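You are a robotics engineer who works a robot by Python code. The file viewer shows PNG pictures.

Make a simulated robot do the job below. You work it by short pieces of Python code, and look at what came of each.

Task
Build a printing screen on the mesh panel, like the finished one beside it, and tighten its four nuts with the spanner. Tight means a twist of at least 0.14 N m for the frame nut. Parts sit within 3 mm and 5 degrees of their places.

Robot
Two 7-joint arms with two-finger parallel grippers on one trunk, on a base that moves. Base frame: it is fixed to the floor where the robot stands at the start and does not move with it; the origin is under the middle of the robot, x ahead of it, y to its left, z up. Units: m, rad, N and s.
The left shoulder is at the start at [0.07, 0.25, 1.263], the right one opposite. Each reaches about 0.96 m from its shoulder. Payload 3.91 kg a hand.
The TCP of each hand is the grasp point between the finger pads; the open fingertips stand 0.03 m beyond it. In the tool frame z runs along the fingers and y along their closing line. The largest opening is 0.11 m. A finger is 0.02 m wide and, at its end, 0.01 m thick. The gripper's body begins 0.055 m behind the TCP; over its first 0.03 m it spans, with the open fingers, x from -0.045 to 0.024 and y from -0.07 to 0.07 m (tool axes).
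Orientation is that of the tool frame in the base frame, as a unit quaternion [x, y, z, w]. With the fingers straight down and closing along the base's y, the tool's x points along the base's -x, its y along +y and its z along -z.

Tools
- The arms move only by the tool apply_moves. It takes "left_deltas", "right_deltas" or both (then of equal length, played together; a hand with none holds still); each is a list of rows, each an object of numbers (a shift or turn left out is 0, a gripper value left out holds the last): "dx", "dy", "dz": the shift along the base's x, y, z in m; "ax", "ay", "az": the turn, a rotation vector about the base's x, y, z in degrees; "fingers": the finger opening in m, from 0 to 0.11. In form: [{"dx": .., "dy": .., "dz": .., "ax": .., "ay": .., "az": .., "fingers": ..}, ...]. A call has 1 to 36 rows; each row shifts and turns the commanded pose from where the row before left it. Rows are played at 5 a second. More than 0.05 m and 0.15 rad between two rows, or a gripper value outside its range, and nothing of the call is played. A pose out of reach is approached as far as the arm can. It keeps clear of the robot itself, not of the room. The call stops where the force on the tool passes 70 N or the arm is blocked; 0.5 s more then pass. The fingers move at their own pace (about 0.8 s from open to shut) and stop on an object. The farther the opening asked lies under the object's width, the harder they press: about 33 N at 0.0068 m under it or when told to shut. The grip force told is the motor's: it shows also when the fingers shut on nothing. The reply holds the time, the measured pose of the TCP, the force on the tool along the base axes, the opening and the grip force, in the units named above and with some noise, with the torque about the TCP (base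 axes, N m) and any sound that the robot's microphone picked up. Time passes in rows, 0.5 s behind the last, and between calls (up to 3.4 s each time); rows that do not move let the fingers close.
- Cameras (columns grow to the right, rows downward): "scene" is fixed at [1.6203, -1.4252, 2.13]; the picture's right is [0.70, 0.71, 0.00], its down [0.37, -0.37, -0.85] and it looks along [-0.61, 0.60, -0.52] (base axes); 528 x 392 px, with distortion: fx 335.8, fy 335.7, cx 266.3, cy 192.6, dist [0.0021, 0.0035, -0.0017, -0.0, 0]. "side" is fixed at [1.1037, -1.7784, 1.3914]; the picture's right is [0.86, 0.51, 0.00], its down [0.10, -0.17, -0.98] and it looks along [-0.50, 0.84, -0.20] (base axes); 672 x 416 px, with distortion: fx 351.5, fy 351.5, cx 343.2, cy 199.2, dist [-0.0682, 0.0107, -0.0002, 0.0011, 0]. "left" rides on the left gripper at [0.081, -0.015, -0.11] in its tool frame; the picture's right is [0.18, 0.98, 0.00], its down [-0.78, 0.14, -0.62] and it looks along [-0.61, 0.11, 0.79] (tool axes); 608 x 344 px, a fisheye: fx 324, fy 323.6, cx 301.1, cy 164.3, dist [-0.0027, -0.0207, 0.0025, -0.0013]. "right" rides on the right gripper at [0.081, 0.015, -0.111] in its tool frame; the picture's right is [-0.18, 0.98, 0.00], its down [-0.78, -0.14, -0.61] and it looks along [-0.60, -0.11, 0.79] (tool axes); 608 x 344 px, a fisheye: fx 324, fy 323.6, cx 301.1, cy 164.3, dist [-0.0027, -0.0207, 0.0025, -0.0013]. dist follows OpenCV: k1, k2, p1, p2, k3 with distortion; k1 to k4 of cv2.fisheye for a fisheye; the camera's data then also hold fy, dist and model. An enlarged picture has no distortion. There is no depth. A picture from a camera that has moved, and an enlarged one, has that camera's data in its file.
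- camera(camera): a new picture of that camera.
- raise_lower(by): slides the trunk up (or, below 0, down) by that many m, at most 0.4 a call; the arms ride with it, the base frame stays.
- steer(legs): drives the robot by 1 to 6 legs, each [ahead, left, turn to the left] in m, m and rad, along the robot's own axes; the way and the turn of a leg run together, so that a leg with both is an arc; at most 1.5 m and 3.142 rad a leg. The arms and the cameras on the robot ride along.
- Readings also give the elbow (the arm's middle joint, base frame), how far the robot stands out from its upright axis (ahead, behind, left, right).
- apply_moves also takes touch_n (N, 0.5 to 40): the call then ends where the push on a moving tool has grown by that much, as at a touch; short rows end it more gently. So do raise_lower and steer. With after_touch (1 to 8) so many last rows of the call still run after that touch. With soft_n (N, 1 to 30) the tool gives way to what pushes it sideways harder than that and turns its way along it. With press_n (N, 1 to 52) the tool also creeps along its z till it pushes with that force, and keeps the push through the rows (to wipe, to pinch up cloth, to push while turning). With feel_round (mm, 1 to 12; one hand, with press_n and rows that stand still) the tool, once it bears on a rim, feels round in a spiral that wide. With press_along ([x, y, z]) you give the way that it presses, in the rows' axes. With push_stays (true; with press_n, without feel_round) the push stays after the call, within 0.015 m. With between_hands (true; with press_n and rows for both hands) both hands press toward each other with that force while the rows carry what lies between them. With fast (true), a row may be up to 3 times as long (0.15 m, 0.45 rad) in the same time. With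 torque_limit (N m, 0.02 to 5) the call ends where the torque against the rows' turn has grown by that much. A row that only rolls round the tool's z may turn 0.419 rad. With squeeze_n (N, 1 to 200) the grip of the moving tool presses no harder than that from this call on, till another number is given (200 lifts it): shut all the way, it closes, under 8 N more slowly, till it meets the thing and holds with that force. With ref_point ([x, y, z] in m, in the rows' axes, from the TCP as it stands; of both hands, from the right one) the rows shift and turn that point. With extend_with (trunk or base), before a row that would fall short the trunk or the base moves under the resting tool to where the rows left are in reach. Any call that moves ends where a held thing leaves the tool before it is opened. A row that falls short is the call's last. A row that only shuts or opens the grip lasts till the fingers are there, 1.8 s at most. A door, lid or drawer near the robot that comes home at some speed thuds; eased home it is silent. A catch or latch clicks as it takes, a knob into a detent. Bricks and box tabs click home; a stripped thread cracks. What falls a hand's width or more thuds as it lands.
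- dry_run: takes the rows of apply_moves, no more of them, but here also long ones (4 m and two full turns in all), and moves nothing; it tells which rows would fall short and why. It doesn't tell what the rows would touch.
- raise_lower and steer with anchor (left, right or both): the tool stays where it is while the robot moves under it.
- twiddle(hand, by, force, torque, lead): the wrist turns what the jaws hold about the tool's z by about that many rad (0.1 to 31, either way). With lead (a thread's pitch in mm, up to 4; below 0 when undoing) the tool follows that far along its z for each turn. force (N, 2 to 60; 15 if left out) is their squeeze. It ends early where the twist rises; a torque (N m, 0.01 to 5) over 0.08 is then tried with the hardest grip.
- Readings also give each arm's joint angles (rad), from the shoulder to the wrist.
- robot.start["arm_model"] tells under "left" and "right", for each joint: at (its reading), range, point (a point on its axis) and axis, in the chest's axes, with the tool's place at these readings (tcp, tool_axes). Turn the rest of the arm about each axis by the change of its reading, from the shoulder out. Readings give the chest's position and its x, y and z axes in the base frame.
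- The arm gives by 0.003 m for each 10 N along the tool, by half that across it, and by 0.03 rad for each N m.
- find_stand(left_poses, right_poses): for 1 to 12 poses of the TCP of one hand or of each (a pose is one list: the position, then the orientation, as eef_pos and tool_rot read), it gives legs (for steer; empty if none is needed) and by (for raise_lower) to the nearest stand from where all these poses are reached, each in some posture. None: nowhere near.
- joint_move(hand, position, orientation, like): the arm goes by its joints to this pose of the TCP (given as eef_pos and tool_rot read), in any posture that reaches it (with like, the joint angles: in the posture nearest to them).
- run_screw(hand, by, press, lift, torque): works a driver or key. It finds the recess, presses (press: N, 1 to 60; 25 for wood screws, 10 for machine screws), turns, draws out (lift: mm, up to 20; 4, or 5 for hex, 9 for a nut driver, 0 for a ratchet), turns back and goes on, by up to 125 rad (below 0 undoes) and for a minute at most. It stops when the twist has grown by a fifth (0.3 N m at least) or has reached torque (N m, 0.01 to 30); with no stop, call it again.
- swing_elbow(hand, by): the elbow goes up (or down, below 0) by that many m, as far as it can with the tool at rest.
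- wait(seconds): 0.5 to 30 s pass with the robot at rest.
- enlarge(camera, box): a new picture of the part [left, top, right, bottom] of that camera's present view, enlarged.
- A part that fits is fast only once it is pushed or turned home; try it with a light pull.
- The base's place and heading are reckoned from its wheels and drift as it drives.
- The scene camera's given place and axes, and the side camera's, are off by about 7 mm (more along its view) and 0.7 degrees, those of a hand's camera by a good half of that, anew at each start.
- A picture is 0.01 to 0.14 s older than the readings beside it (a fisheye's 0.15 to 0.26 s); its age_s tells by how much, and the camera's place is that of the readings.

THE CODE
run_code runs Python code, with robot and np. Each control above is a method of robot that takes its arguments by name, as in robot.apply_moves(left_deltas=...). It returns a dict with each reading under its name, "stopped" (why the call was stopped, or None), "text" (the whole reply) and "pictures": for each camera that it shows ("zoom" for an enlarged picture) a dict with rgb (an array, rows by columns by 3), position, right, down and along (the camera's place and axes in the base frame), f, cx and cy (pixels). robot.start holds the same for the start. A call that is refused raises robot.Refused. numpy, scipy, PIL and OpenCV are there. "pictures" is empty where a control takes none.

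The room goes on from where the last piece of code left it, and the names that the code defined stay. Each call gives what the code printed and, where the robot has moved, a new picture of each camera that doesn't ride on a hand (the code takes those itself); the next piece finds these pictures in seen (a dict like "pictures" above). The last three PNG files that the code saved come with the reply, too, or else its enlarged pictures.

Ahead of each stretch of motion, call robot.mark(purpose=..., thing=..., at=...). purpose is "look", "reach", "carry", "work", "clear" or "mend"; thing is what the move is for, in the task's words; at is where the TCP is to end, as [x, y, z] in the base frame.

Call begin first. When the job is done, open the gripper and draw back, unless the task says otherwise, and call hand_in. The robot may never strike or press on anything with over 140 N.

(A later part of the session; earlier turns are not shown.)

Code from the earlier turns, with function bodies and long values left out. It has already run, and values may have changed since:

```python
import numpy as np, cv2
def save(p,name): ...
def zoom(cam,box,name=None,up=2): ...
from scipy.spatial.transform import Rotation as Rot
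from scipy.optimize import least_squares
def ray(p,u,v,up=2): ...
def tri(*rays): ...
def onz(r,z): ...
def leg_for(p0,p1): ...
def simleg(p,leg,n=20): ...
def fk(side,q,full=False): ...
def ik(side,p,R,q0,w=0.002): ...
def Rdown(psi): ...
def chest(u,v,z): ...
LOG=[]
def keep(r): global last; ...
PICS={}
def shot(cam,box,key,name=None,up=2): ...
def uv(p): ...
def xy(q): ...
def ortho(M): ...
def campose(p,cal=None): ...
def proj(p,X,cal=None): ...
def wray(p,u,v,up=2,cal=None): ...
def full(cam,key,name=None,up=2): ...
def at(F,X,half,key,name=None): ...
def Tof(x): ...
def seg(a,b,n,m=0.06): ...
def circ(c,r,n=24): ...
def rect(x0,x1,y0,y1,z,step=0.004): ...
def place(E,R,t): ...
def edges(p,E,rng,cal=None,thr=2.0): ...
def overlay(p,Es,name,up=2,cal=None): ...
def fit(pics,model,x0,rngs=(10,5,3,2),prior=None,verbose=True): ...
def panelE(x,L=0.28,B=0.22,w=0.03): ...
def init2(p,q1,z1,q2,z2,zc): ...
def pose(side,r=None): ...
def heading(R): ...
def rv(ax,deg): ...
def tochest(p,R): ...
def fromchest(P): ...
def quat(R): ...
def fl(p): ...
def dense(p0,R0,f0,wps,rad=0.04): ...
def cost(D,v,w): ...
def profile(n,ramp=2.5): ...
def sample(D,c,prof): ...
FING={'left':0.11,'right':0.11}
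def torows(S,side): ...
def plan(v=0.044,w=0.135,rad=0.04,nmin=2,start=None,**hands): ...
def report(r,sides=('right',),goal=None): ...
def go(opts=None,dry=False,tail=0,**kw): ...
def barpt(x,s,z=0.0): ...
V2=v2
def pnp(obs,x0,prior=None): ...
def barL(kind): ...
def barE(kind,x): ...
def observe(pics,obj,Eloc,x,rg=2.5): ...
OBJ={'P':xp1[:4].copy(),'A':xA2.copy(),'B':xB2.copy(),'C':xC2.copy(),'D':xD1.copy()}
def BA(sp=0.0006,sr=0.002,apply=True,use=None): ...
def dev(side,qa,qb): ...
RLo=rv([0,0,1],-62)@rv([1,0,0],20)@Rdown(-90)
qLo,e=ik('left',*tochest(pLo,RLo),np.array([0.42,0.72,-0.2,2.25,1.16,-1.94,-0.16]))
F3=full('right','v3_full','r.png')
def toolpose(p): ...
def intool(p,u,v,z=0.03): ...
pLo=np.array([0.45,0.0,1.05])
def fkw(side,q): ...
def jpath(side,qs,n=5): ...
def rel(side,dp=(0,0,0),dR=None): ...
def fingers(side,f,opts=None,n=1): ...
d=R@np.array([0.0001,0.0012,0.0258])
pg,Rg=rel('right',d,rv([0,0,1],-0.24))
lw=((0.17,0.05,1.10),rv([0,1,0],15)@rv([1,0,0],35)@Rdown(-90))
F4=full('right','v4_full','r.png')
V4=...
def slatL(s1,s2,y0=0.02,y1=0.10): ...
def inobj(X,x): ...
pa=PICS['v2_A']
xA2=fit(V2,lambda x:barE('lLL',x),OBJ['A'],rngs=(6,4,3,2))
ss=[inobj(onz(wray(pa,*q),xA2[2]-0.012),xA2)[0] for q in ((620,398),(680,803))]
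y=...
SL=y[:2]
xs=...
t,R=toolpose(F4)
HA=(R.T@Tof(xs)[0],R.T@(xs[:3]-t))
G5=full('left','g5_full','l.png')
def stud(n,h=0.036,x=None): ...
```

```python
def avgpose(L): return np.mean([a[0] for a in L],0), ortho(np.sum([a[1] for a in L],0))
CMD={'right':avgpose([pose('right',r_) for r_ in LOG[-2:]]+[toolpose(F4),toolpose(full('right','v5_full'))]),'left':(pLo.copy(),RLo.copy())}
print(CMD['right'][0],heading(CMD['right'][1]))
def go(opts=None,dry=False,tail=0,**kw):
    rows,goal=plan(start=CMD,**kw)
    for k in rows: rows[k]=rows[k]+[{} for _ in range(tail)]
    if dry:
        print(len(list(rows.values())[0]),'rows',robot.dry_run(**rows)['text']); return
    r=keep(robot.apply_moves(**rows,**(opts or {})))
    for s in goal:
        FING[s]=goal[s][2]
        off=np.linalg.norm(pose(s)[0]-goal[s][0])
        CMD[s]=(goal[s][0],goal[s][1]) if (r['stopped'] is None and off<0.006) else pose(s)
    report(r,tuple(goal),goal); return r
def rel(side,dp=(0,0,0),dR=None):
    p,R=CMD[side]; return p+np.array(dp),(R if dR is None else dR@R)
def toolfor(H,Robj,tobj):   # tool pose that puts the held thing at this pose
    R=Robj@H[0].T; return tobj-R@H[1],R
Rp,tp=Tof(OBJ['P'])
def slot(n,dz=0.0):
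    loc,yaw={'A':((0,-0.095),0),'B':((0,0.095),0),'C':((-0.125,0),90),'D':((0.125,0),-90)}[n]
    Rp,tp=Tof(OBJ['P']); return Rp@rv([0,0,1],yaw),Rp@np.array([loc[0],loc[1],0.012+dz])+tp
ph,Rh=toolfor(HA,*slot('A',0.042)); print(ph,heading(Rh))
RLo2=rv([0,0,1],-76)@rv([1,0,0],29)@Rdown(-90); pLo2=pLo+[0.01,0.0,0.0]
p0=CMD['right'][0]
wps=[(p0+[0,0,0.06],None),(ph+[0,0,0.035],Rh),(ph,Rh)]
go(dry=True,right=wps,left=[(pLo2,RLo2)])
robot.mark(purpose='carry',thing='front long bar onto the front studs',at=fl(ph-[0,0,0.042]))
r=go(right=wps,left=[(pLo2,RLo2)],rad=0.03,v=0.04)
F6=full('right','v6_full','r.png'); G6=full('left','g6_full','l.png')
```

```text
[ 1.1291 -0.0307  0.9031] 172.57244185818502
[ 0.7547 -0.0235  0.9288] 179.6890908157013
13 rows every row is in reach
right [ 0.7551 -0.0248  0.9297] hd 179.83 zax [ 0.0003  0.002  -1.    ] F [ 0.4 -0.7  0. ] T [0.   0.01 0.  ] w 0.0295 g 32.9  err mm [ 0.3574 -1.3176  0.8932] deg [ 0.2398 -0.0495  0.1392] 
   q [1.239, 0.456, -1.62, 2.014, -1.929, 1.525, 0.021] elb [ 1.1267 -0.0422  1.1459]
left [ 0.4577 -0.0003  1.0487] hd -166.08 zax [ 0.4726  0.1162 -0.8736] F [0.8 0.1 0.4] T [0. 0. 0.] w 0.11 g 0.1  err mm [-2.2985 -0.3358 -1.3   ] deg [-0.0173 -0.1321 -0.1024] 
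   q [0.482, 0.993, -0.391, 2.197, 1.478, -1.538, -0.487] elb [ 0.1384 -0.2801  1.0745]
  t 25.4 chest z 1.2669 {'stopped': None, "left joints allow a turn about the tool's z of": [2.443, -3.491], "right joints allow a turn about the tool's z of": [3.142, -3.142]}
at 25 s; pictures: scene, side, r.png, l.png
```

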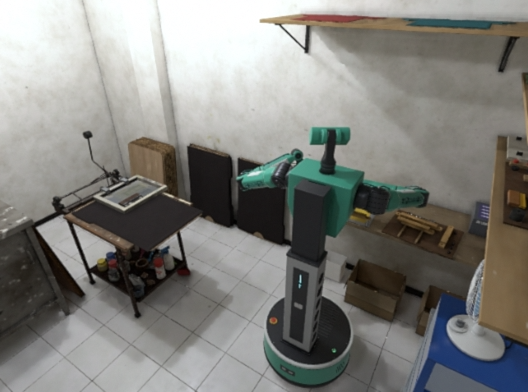

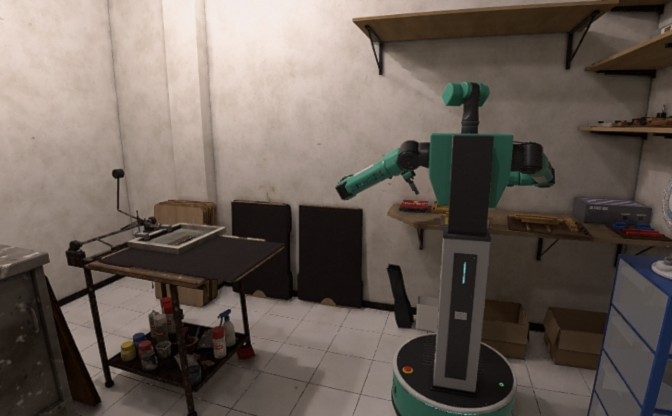

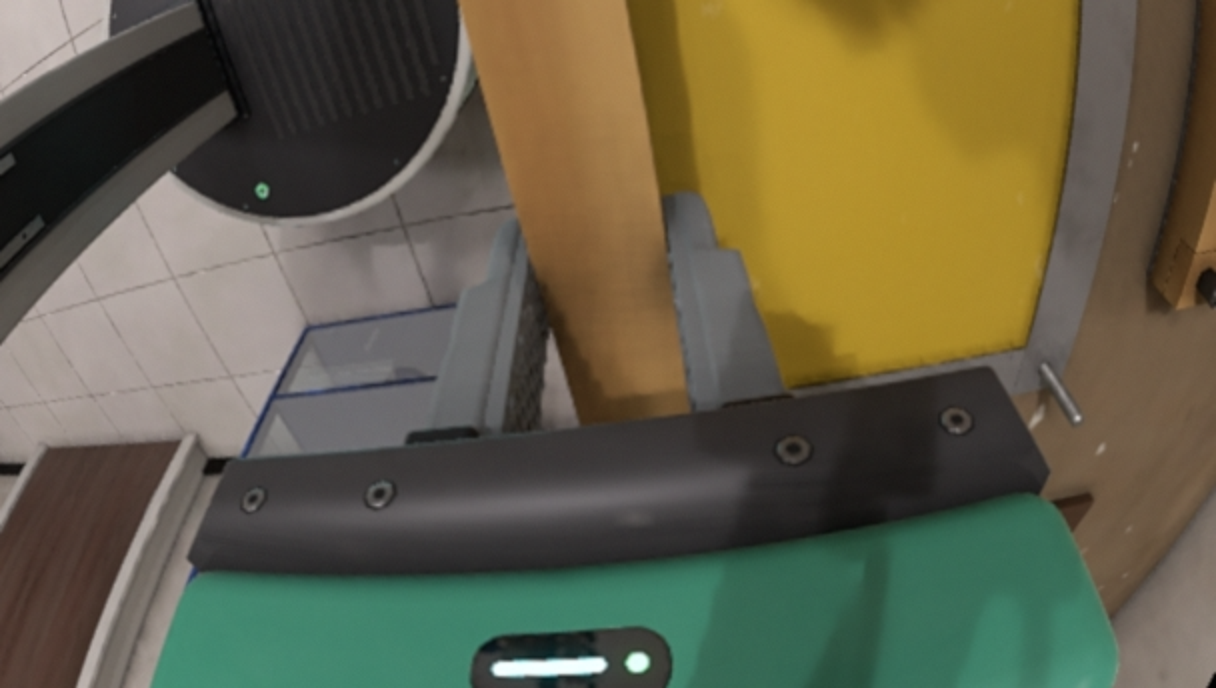

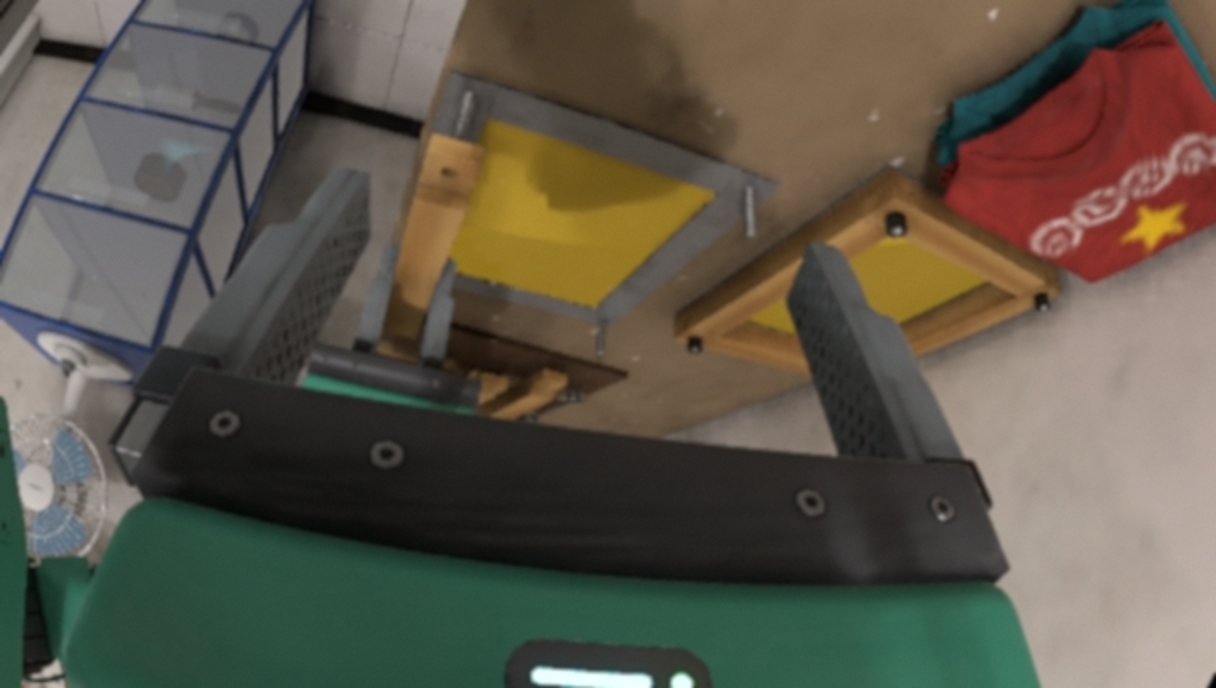

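```python
LG=[shot('left',[195,25,265,105],'g6_NL','z1.png'),shot('left',[180,90,270,180],'g6_bar'),shot('left',[330,70,400,130],'g6_FL','z2.png'),shot('left',[260,120,330,185],'g6_FR'),shot('left',[200,20,400,185],'g6_P')]
RG=[shot('right',[215,20,405,210],'v6_A'),shot('right',[480,0,600,120],'v6_P1'),shot('right',[470,120,570,220],'v6_P2','z3.png'),shot('right',[380,150,480,210],'v6_P3')]
```

```text
at 25 s; pictures: z1.png, z2.png, z3.png
```

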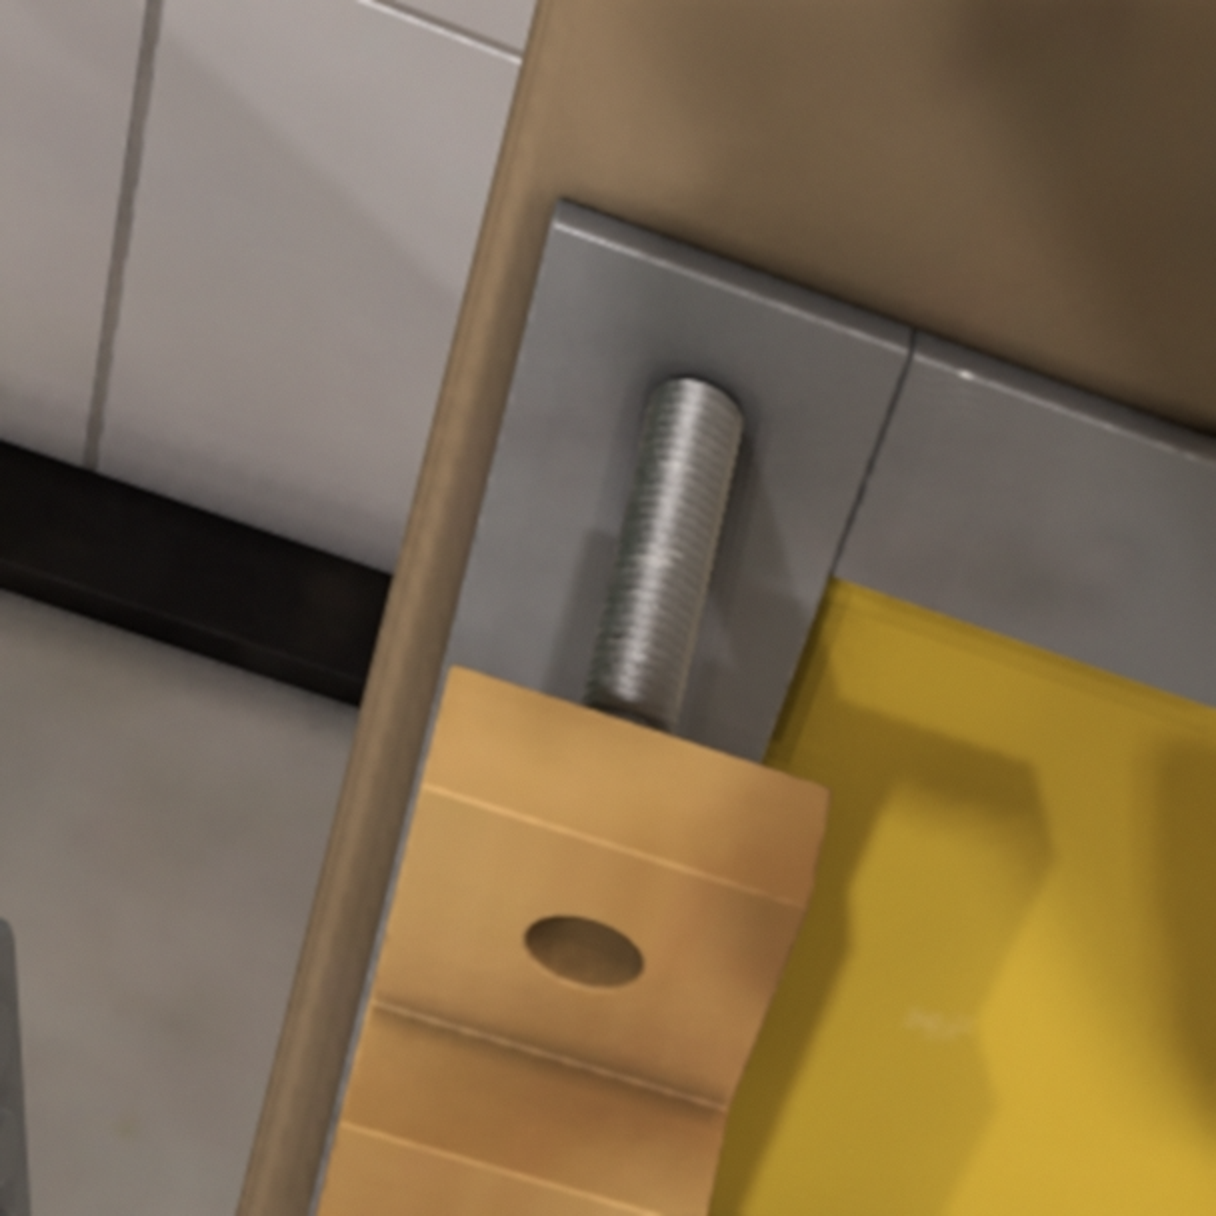

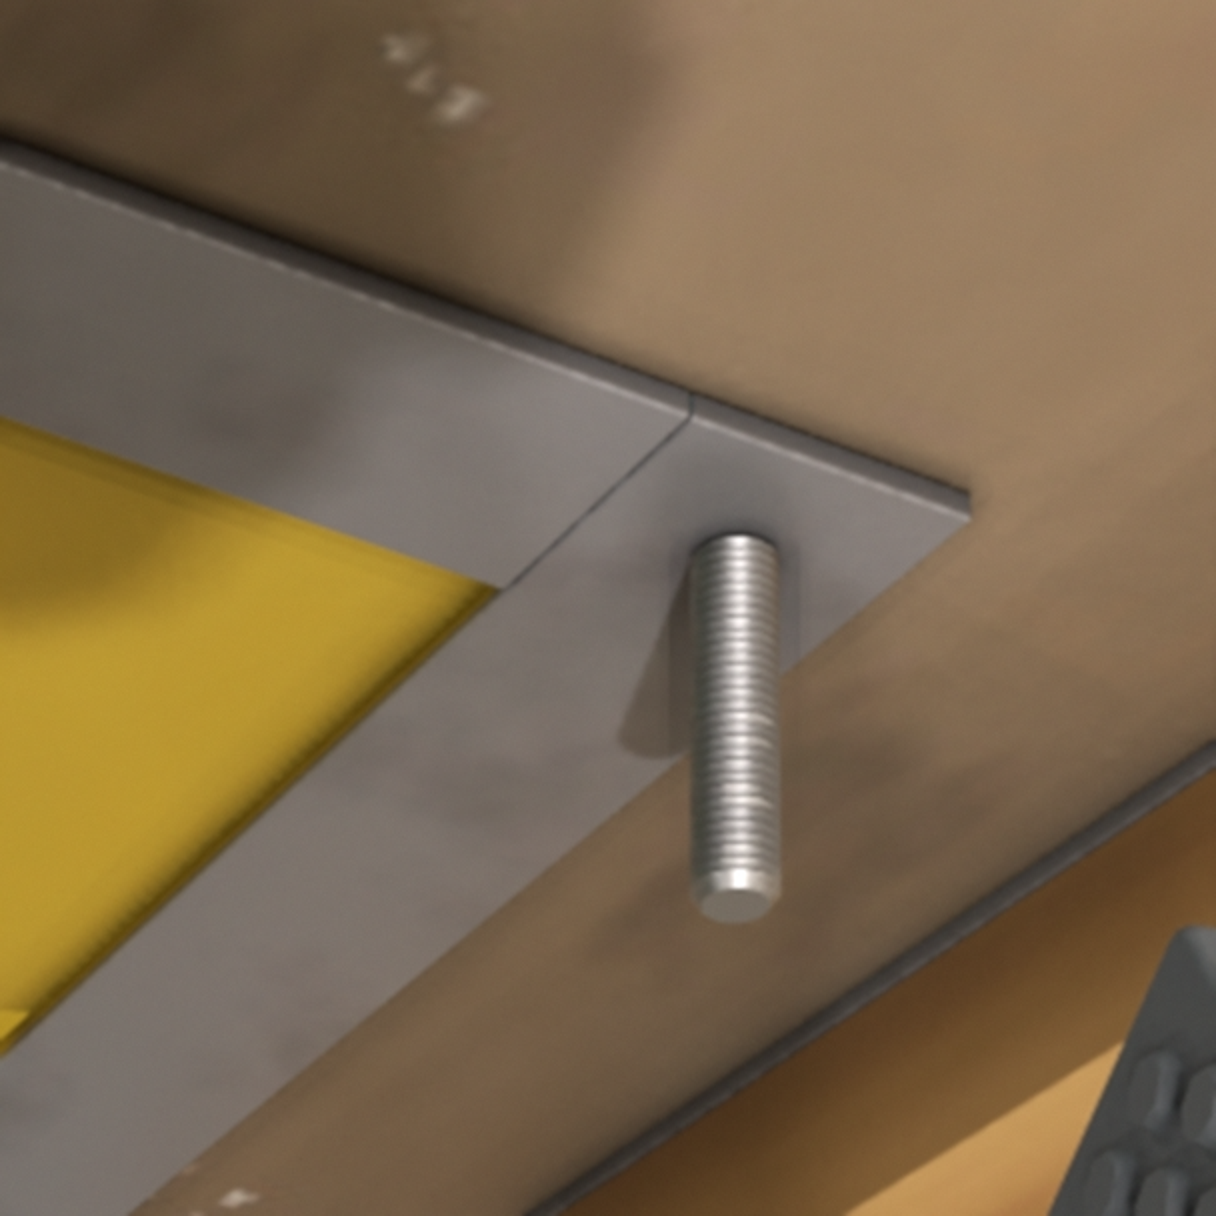

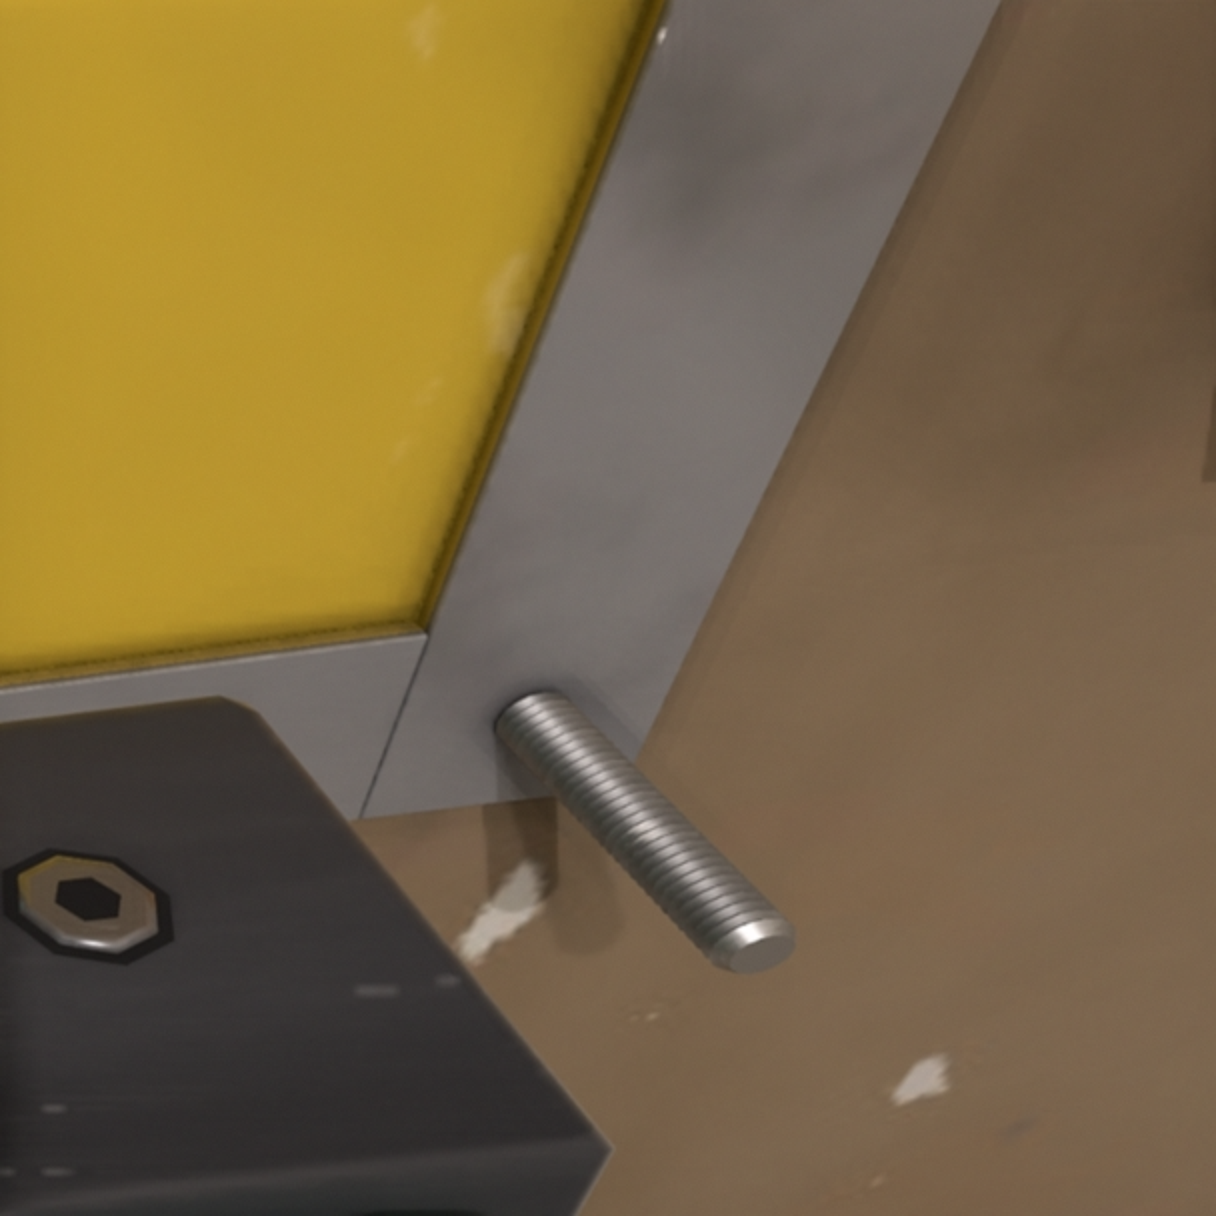

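```python
def boxes_bar(kind):
    Lh=0.14 if kind[0]=='l' else 0.11; B=[((-Lh+.0305,-.015,-.012),(Lh-.0305,.015,.012))]
    for s,k in ((-1,kind[1]),(1,kind[2])):
        xs=sorted((s*Lh,s*(Lh-.0305))); z=(-.012,0) if k=='L' else (0,.012); B.append(((xs[0],-.015,z[0]),(xs[1],.015,z[1])))
    return B
def boxes_hand(w,own):
    B=[((-.0115,w/2-.0005,-.06),(.0115,w/2+.018,.031)),((-.0115,-w/2-.018,-.06),(.0115,-w/2+.0005,.031)),((-.047,-.073,-.3),(.026,.073,-.052))]
    if not own: B.append(((.02,-.045,-.16),(.11,.045,-.085)))
    return B
def hidden(o,X,R,t,B,eps=0.0):
    oo=R.T@(o-t); D=(X-t)@R-oo; h=np.zeros(len(X),bool); D=np.where(np.abs(D)<1e-12,1e-12,D)
    for lo,hi in B:
        a=(np.array(lo)+eps-oo)/D; b=(np.array(hi)-eps-oo)/D; t0=np.minimum(a,b).max(1); t1=np.maximum(a,b).min(1)
        h|=(t0<t1)&(t1>0)&(t0<1-0.0015/np.linalg.norm(D,axis=1))
    return h
def barV(kind,c):   # edges worth measuring from camera place c (bar frame)
    Lh=0.14 if kind[0]=='l' else 0.11; w=.015; h=.012; sh=.0305; E=[]
    pcs=[(-Lh+sh,Lh-sh,-h,h)]+[(*sorted((s*Lh,s*(Lh-sh))),*((-h,0) if k=='L' else (0,h))) for s,k in ((-1,kind[1]),(1,kind[2]))]
    for x0,x1,z0,z1 in pcs:
        n=max(6,int((x1-x0)/0.002))
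        for s in (-1,1):
            facing=s*c[1]>w
            if not facing: E.append(seg((x0,s*w,z1),(x1,s*w,z1),n,0.03))
            else: E.append(seg((x0,s*w,z0),(x1,s*w,z0),n,0.03))
    for s,k in ((-1,kind[1]),(1,kind[2])):
        z0,z1=(-h,0) if k=='L' else (0,h)
        E.append(circ((s*(Lh-.015),0,z1),.0046,32))
        z=z0 if s*c[0]>Lh else z1; E.append(seg((s*Lh,-w,z),(s*Lh,w,z),14))
        if k=='L' and s*c[0]<Lh-sh: E.append(seg((s*(Lh-sh),-w,h),(s*(Lh-sh),w,h),14))
    return np.vstack(E)
HS=0.036
def panelV(c,zmin=(0,0,0,0)):
    E=[rect(-.11,.11,-.08,.08,0,0.002)]
    for a,b,n in (((-.14,-.11),(.14,-.11),(0,-1)),((.14,-.11),(.14,.11),(1,0)),((.14,.11),(-.14,.11),(0,1)),((-.14,.11),(-.14,-.11),(-1,0))):
        if np.dot(c[:2]-np.array(a),n)<0: E.append(seg(a+(0,),b+(0,),100,0.01))
    for (sx,sy) in ((-1,-1),(1,-1),(-1,1),(1,1)):
        m=np.array([sx*.125,sy*.095,0]); d=c-m; d[2]=0; d/=np.linalg.norm(d); s=np.array([-d[1],d[0],0])
        for k in (-1,1): E.append(seg(m+k*.004*s+[0,0,.001],m+k*.004*s+[0,0,HS-.002],20))
        E.append(circ(m+[0,0,HS],.003,20))
    return np.vstack(E)
def T6(x): return Rot.from_rotvec(x[3:6]).as_matrix(),np.array(x[:3])
def viewtool(p,dv):   # corrected tool pose of a view; dv: shift and turn about the TCP, work axes
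    t,R=toolpose(p); return t+dv[:3],Rot.from_rotvec(dv[3:]).as_matrix()@R
def vproj(p,X,dv):
    t,R=toolpose(p) if 'tp' not in p else p['tp']; p['tp']=(t,R); Q=Rot.from_rotvec(dv[3:]).as_matrix()
    return (np.asarray(X)-t-dv[:3])@Q+t     # world point as the uncorrected camera would have it
def vE(p,E,dv): return np.c_[vproj(p,E[:,:3],dv),E[:,3:]@Rot.from_rotvec(dv[3:]).as_matrix()]
def vcam(p,dv):
    t,R=toolpose(p); return Rot.from_rotvec(dv[3:]).as_matrix()@(campose(p)[0]-t)+t+dv[:3]
def scenefit(views,statics=(),held=None,rngs=(16,8,4,2.5,2),hprior=(3e-4,5e-4,5e-4,3e-3,3e-3,3e-3),vprior=(.003,.003,.003,.006,.006,.006),sprior=(4e-4,4e-4,1e-4,1e-4,1e-4,3e-3),x0=None,show=(),use_panel=True):
    # views: {cam:[pics]}; statics: [(Vfun,boxes,R,t)]; held: (side,Vfun,boxes,H)
    cams=list(views); ns=len(statics); n=6*(len(cams)+ns+(held is not None)); x=np.zeros(n) if x0 is None else np.array(x0,float)
    pri=np.r_[np.tile(vprior,len(cams)),np.tile(sprior,ns),hprior if held else []]
    def objs(x):
        dv={c:x[6*i:6*i+6] for i,c in enumerate(cams)}; O=[]; k=6*len(cams)
        if use_panel: O.append((panelV,[],*Tof(OBJ['P'])))
        for V,B,R,t in statics:
            dR,dt=T6(x[k:k+6]); k+=6; O.append((V,B,R@dR,t+R@dt))
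        if held:
            s,V,B,H=held; t,R=viewtool(views[s][0],dv[s]); dR,dt=T6(x[k:k+6]); O.append((V,B,R@H[0]@dR,t+R@(H[1]+H[0]@dt)))
        return dv,O
    def visible(c,dv,O):
        o=vcam(views[c][0],dv[c]); out=[]; st=LOG[views[c][0]['state']]
        for V,B,R,t in O:
            L=V(R.T@(o-t)); X=L[:,:3]@R.T+t; h=np.zeros(len(X),bool)
            for V2,B2,R2,t2 in O: h|=hidden(o,X,R2,t2,B2,2e-4 if V2 is V else -4e-4)
            for s in ('left','right'):
                tt,RR=viewtool(views[s][0],dv[s]) if s in views else pose(s,st)
                h|=hidden(o,X,RR,tt,boxes_hand(st[s+'_width'],s==c))
            out.append(L[~h])
        return out
    for rg in rngs:
        dv,O=objs(x); obs=[]
        for c in cams:
            Ls=visible(c,dv,O)
            for p in views[c]:
                for j,L in enumerate(Ls):
                    if len(L)==0: continue
                    E=vE(p,place(L,*O[j][2:]),dv[c]); o_,Rc=campose(p); fr=(E[:,:3]-o_)@Rc[:,2]>0.02
                    ok,q,nn=edges(p,E,rg); ok&=fr
                    if ok.sum(): obs.append((p,c,j,L[ok,:3],q[ok],nn[ok]))
        sc=max(0.4,rg/6)
        def res(x):
            dv,O=objs(x); r=[]
            for p,c,j,L,q,nn in obs:
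                e=((proj(p,vproj(p,L@O[j][2].T+O[j][3],dv[c]))-q)*nn).sum(1)/sc; r.append(0.5*np.sign(e)*np.sqrt(np.log1p(e*e)))
            return np.concatenate(r+[x/pri])
        s=least_squares(res,x,x_scale=1e-3); x=s.x
    dv,O=objs(x); sd=np.sqrt(np.diag(np.linalg.inv(s.jac.T@s.jac)))
    for c in cams:
        e=[np.abs(((proj(p,vproj(p,L@O[j][2].T+O[j][3],dv[c]))-q)*nn).sum(1)) for p,cc,j,L,q,nn in obs if cc==c]; e=np.concatenate(e)
        print(c,'view mm/mrad',(dv[c]*1e3).round(2),'n',len(e),'med px',np.median(e).round(2),'<1px',(e<1).mean().round(2))
    k=6*len(cams)
    for i in range(k,n,6): print('  obj d',(x[i:i+6]*1e3).round(2),'sd',(sd[i:i+6]*1e3).round(2))
    for i,p in enumerate(show):
        Ls=visible(p['cam'],dv,O); overlay(p,vE(p,np.vstack([place(L,*O[j][2:]) for j,L in enumerate(Ls)]),dv[p['cam']]),f'z{i+1}.png')
    return x,dv,O
def barobj(kind): return (lambda c,k=kind:barV(k,c)),boxes_bar(kind)
def holeerr(kind,R,t,name):
    Rs,ts=slot(name); Lh=(0.14 if kind[0]=='l' else 0.11)-.015
    for s,k in ((-1,kind[1]),(1,kind[2])):
        m=np.array([s*Lh,0,-.012 if k=='L' else 0]); print('  hole',s,k,'off mm',((R@m+t-(Rs@m+ts))*1e3).round(2))
    print('  turn deg',np.degrees(Rot.from_matrix(R@Rs.T).as_rotvec()).round(3))
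xl,dv,O=scenefit({'left':[LG[4]]},rngs=(16,8,4),vprior=(.005,)*3+(.01,)*3)
xr,dv,O=scenefit({'right':RG},held=('right',*barobj('lLL'),HA),rngs=(24,12,6,3)); holeerr('lLL',*O[-1][2:],'A')
x,dv,O=scenefit({'left':LG,'right':RG},held=('right',*barobj('lLL'),HA),x0=np.r_[xl,xr],rngs=(8,4,2.5,2),show=(LG[0],LG[4],RG[2])); holeerr('lLL',*O[-1][2:],'A')
```

```text
left view mm/mrad [-1.76  2.24  3.81  4.37 -2.13  1.58] n 600 med px 0.37 <1px 0.61
right view mm/mrad [ 0.01  1.92  1.63  1.71 -1.48 -0.71] n 285 med px 0.08 <1px 0.98
  obj d [-0.   -0.04  0.48 -0.23  2.76 -0.82] sd [0.3  0.05 0.19 2.98 2.81 0.99]
  hole -1 L off mm [-0.54  0.63 44.17]
  hole 1 L off mm [-0.53  1.16 44.02]
  turn deg [0.231 0.033 0.123]
left view mm/mrad [-1.6   3.05  3.71  3.13 -2.09 -0.2 ] n 1541 med px 0.22 <1px 1.0
right view mm/mrad [-0.11  0.75  4.18 -2.85  2.3   2.47] n 274 med px 0.14 <1px 1.0
  obj d [-0.02 -0.17 -0.51  3.06 -1.86  2.98] sd [0.3  0.04 0.17 1.9  0.85 0.62]
  hole -1 L off mm [-0.74 -1.67 45.64]
  hole 1 L off mm [-0.74  0.61 45.71]
  turn deg [ 0.159 -0.016  0.522]
at 25 s; pictures: z1.png, z2.png, z3.png
```

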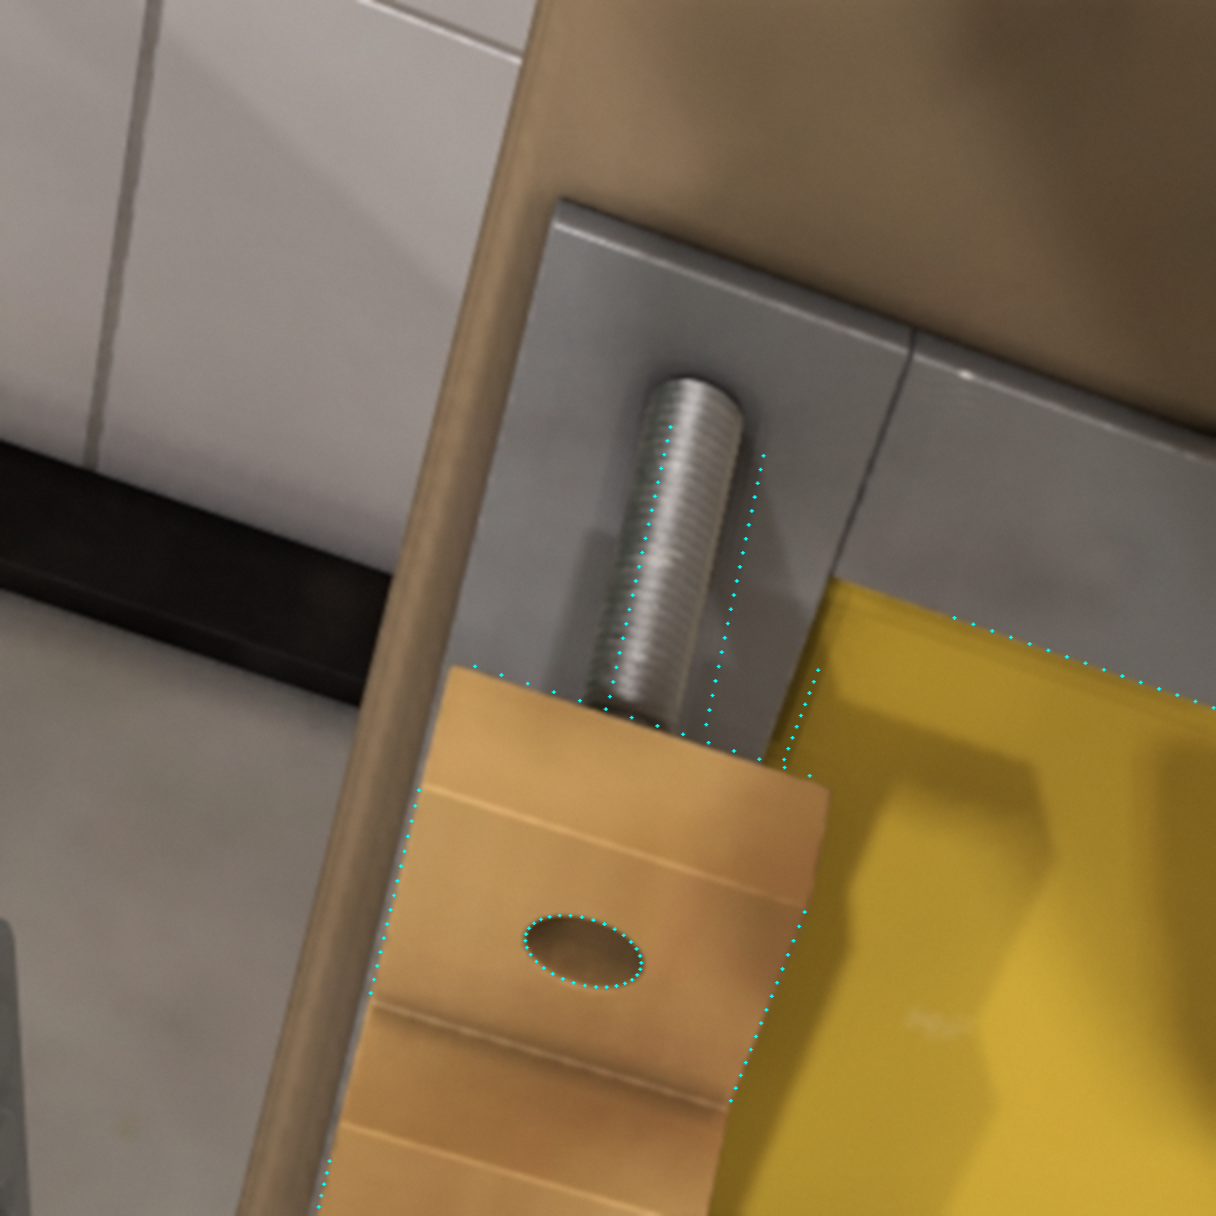

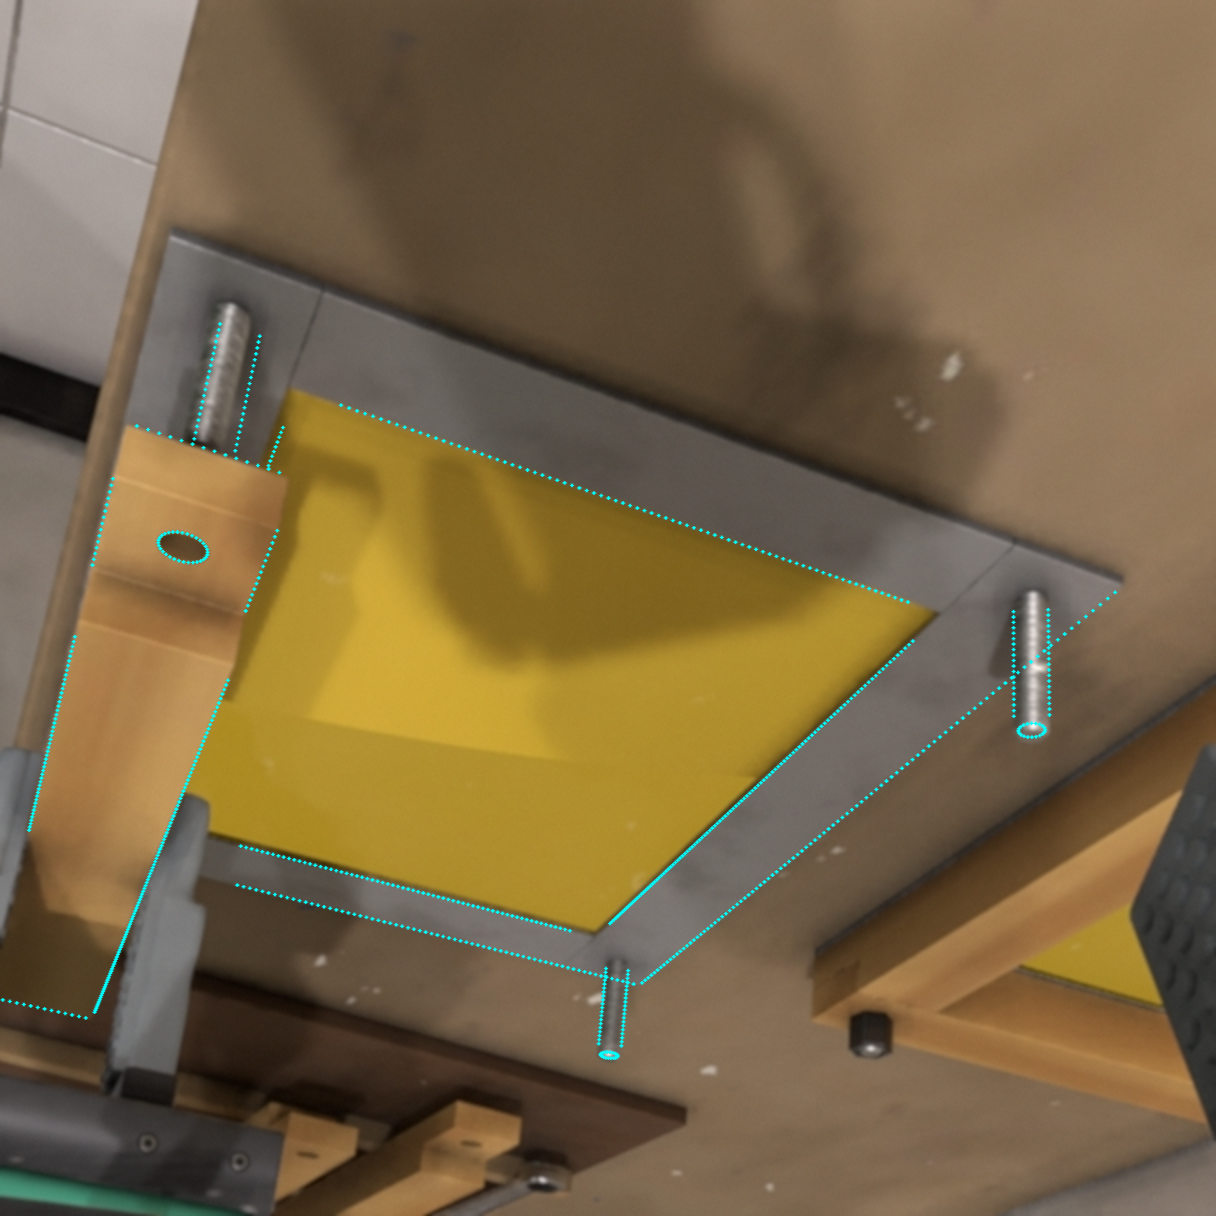

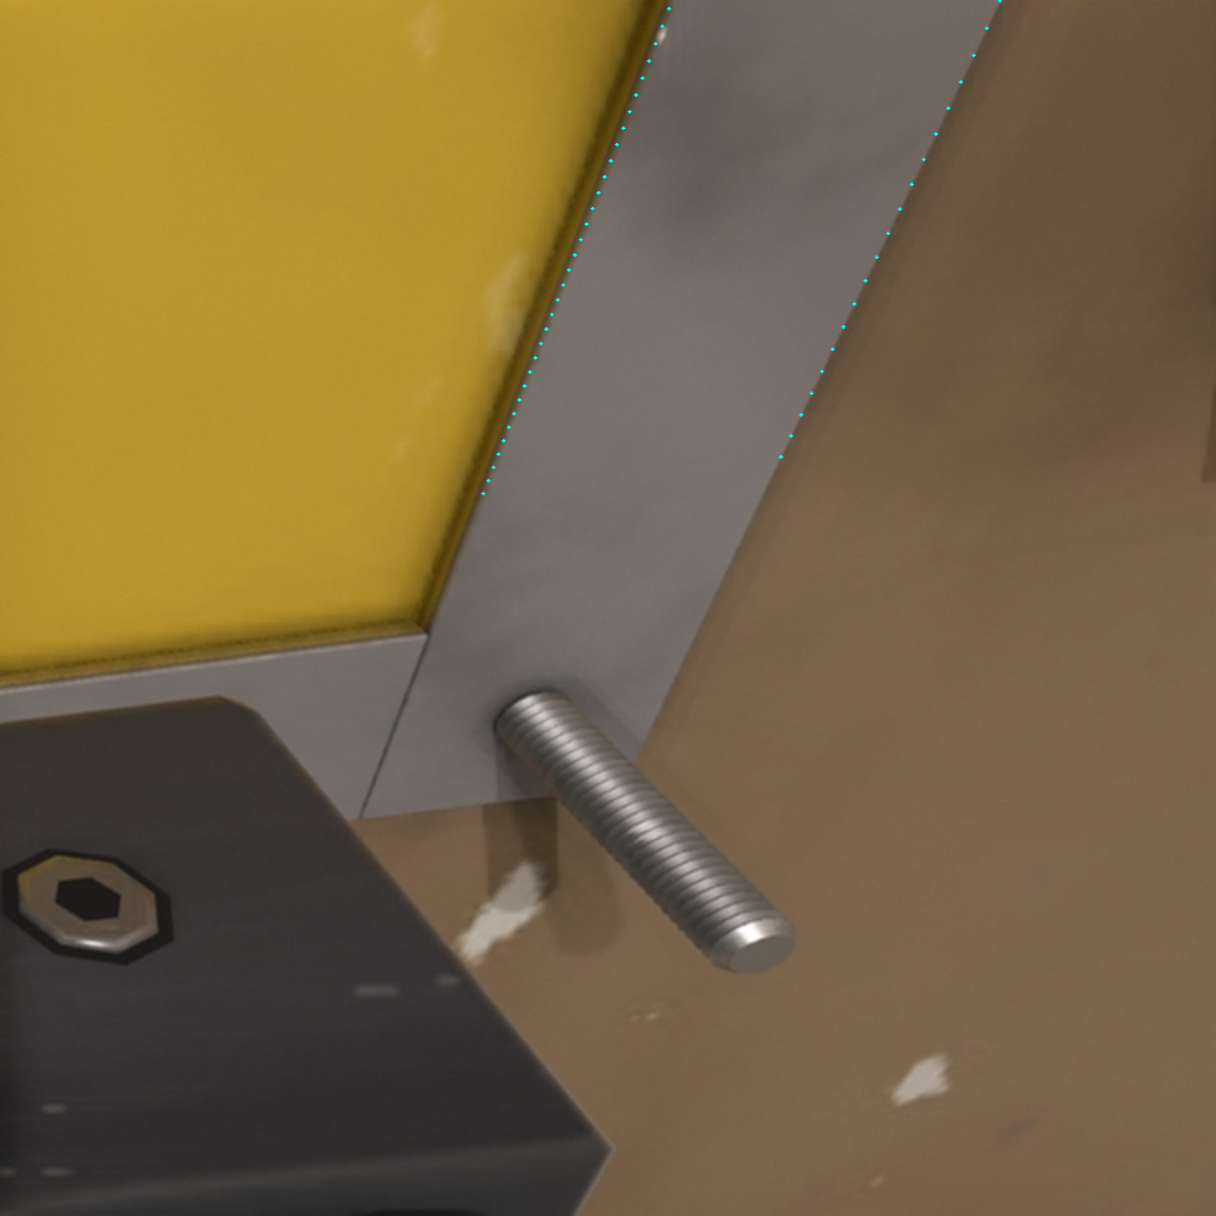

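```python
POLY={'right':[(188,560),(230,461),(480,436),(700,410),(990,367),(1049,468),(1040,495),(1065,515),(1117,640),(1110,900),(100,900),(185,590)],
      'left':[(110,445),(140,400),(190,370),(450,415),(720,442),(970,460),(1009,570),(1000,590),(1080,900),(70,900),(65,640),(120,515),(150,497)]}
MASK={}
for c in POLY:
    m=np.zeros((450,608),np.uint8); cv2.fillPoly(m,[np.int32(np.array(POLY[c])/2)],1); MASK[c]=cv2.dilate(m,np.ones((5,5),np.uint8))
FISH={k:F6[k] for k in ('f','fy','cx','cy','dist','model')}
def masked(p,X):
    q=dict(FISH); q.update({k:p[k] for k in ('position','right','down','along','cam')}); a=np.round(proj(q,X)).astype(int)
    ins=(a[:,0]>=0)&(a[:,0]<608)&(a[:,1]>=0)&(a[:,1]<450); out=np.zeros(len(a),bool); out[ins]=MASK[p['cam']][a[ins,1],a[ins,0]]>0; return out
def boxes_hand(w,own):
    B=[((-.0115,w/2-.0005,-.06),(.0115,w/2+.017,.031)),((-.0115,-w/2-.017,-.06),(.0115,-w/2+.0005,.031))]
    if not own: B+=[((.02,-.045,-.16),(.11,.045,-.085)),((-.047,-.073,-.3),(.026,.073,-.052))]
    return B
_edges=edges
def edges(p,E,rng,cal=None,thr=2.0):
    ok,q,n=_edges(p,E,rng,cal,thr); return ok&~masked(p,E[:,:3]),q,n
def viewinit(obs,prior=(.005,)*3+(.01,)*3):
    def res(dv): return np.concatenate([proj(p,vproj(p,np.array(X),dv))-((np.array(q)+.5)/2-.5) for p,X,q in obs]+[dv/np.array(prior)])
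    s=least_squares(res,np.zeros(6),x_scale=1e-3); print('init',(s.x*1e3).round(2),np.abs(s.fun[:-6]).max().round(2)); return s.x
def PP(x,y,z=0): R,t=Tof(OBJ['P']); return R@np.array([x,y,z])+t
xl=viewinit([(LG[0],PP(-.11,-.08),(834,578)),(LG[0],PP(-.14,-.11),(553,221)),(LG[2],PP(-.11,.08),(501,589)),(LG[2],PP(-.14,.11),(971,518)),(LG[4],PP(.11,.08),(597,934)),(LG[2],PP(-.125,.095,.036),(736,905))])
xl,dv,O=scenefit({'left':LG},x0=xl,rngs=(3,2,2),vprior=(.005,)*3+(.01,)*3)
xr,dv,O=scenefit({'right':RG},held=('right',*barobj('lLL'),HA),x0=xr,rngs=(6,3,2)); holeerr('lLL',*O[-1][2:],'A')
x,dv,O=scenefit({'left':LG,'right':RG},held=('right',*barobj('lLL'),HA),x0=np.r_[xl,xr],rngs=(6,3,2,2),show=(LG[0],LG[2],RG[2])); holeerr('lLL',*O[-1][2:],'A')
```

```text
init [ -0.66   5.81  -0.92   1.65 -12.32  -2.33] 3.83
left view mm/mrad [ 0.13  6.52  0.23  1.16 -7.43 -4.65] n 1266 med px 0.25 <1px 0.99
right view mm/mrad [ 0.69  1.86  1.75  1.47 -0.9  -0.06] n 432 med px 0.09 <1px 0.99
  obj d [ 0.    0.03  0.49 -0.26  3.86  0.63] sd [0.3  0.05 0.15 2.98 2.6  0.75]
  hole -1 L off mm [ 0.11  0.36 44.52]
  hole 1 L off mm [ 0.11  1.42 43.96]
  turn deg [0.216 0.129 0.243]
left view mm/mrad [ 0.22  6.43  0.34  1.31 -6.88 -4.4 ] n 1713 med px 0.23 <1px 1.0
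right view mm/mrad [ 1.1   2.25  1.23  1.88 -1.21 -0.26] n 423 med px 0.12 <1px 0.99
  obj d [ 0.52  0.09  0.82 -0.5  -2.27  1.67] sd [0.19 0.03 0.1  1.86 0.76 0.44]
  hole -1 L off mm [ 1.12  0.71 43.52]
  hole 1 L off mm [ 1.12  1.98 44.57]
  turn deg [ 0.225 -0.24   0.291]
at 25 s; pictures: z1.png, z2.png, z3.png
```

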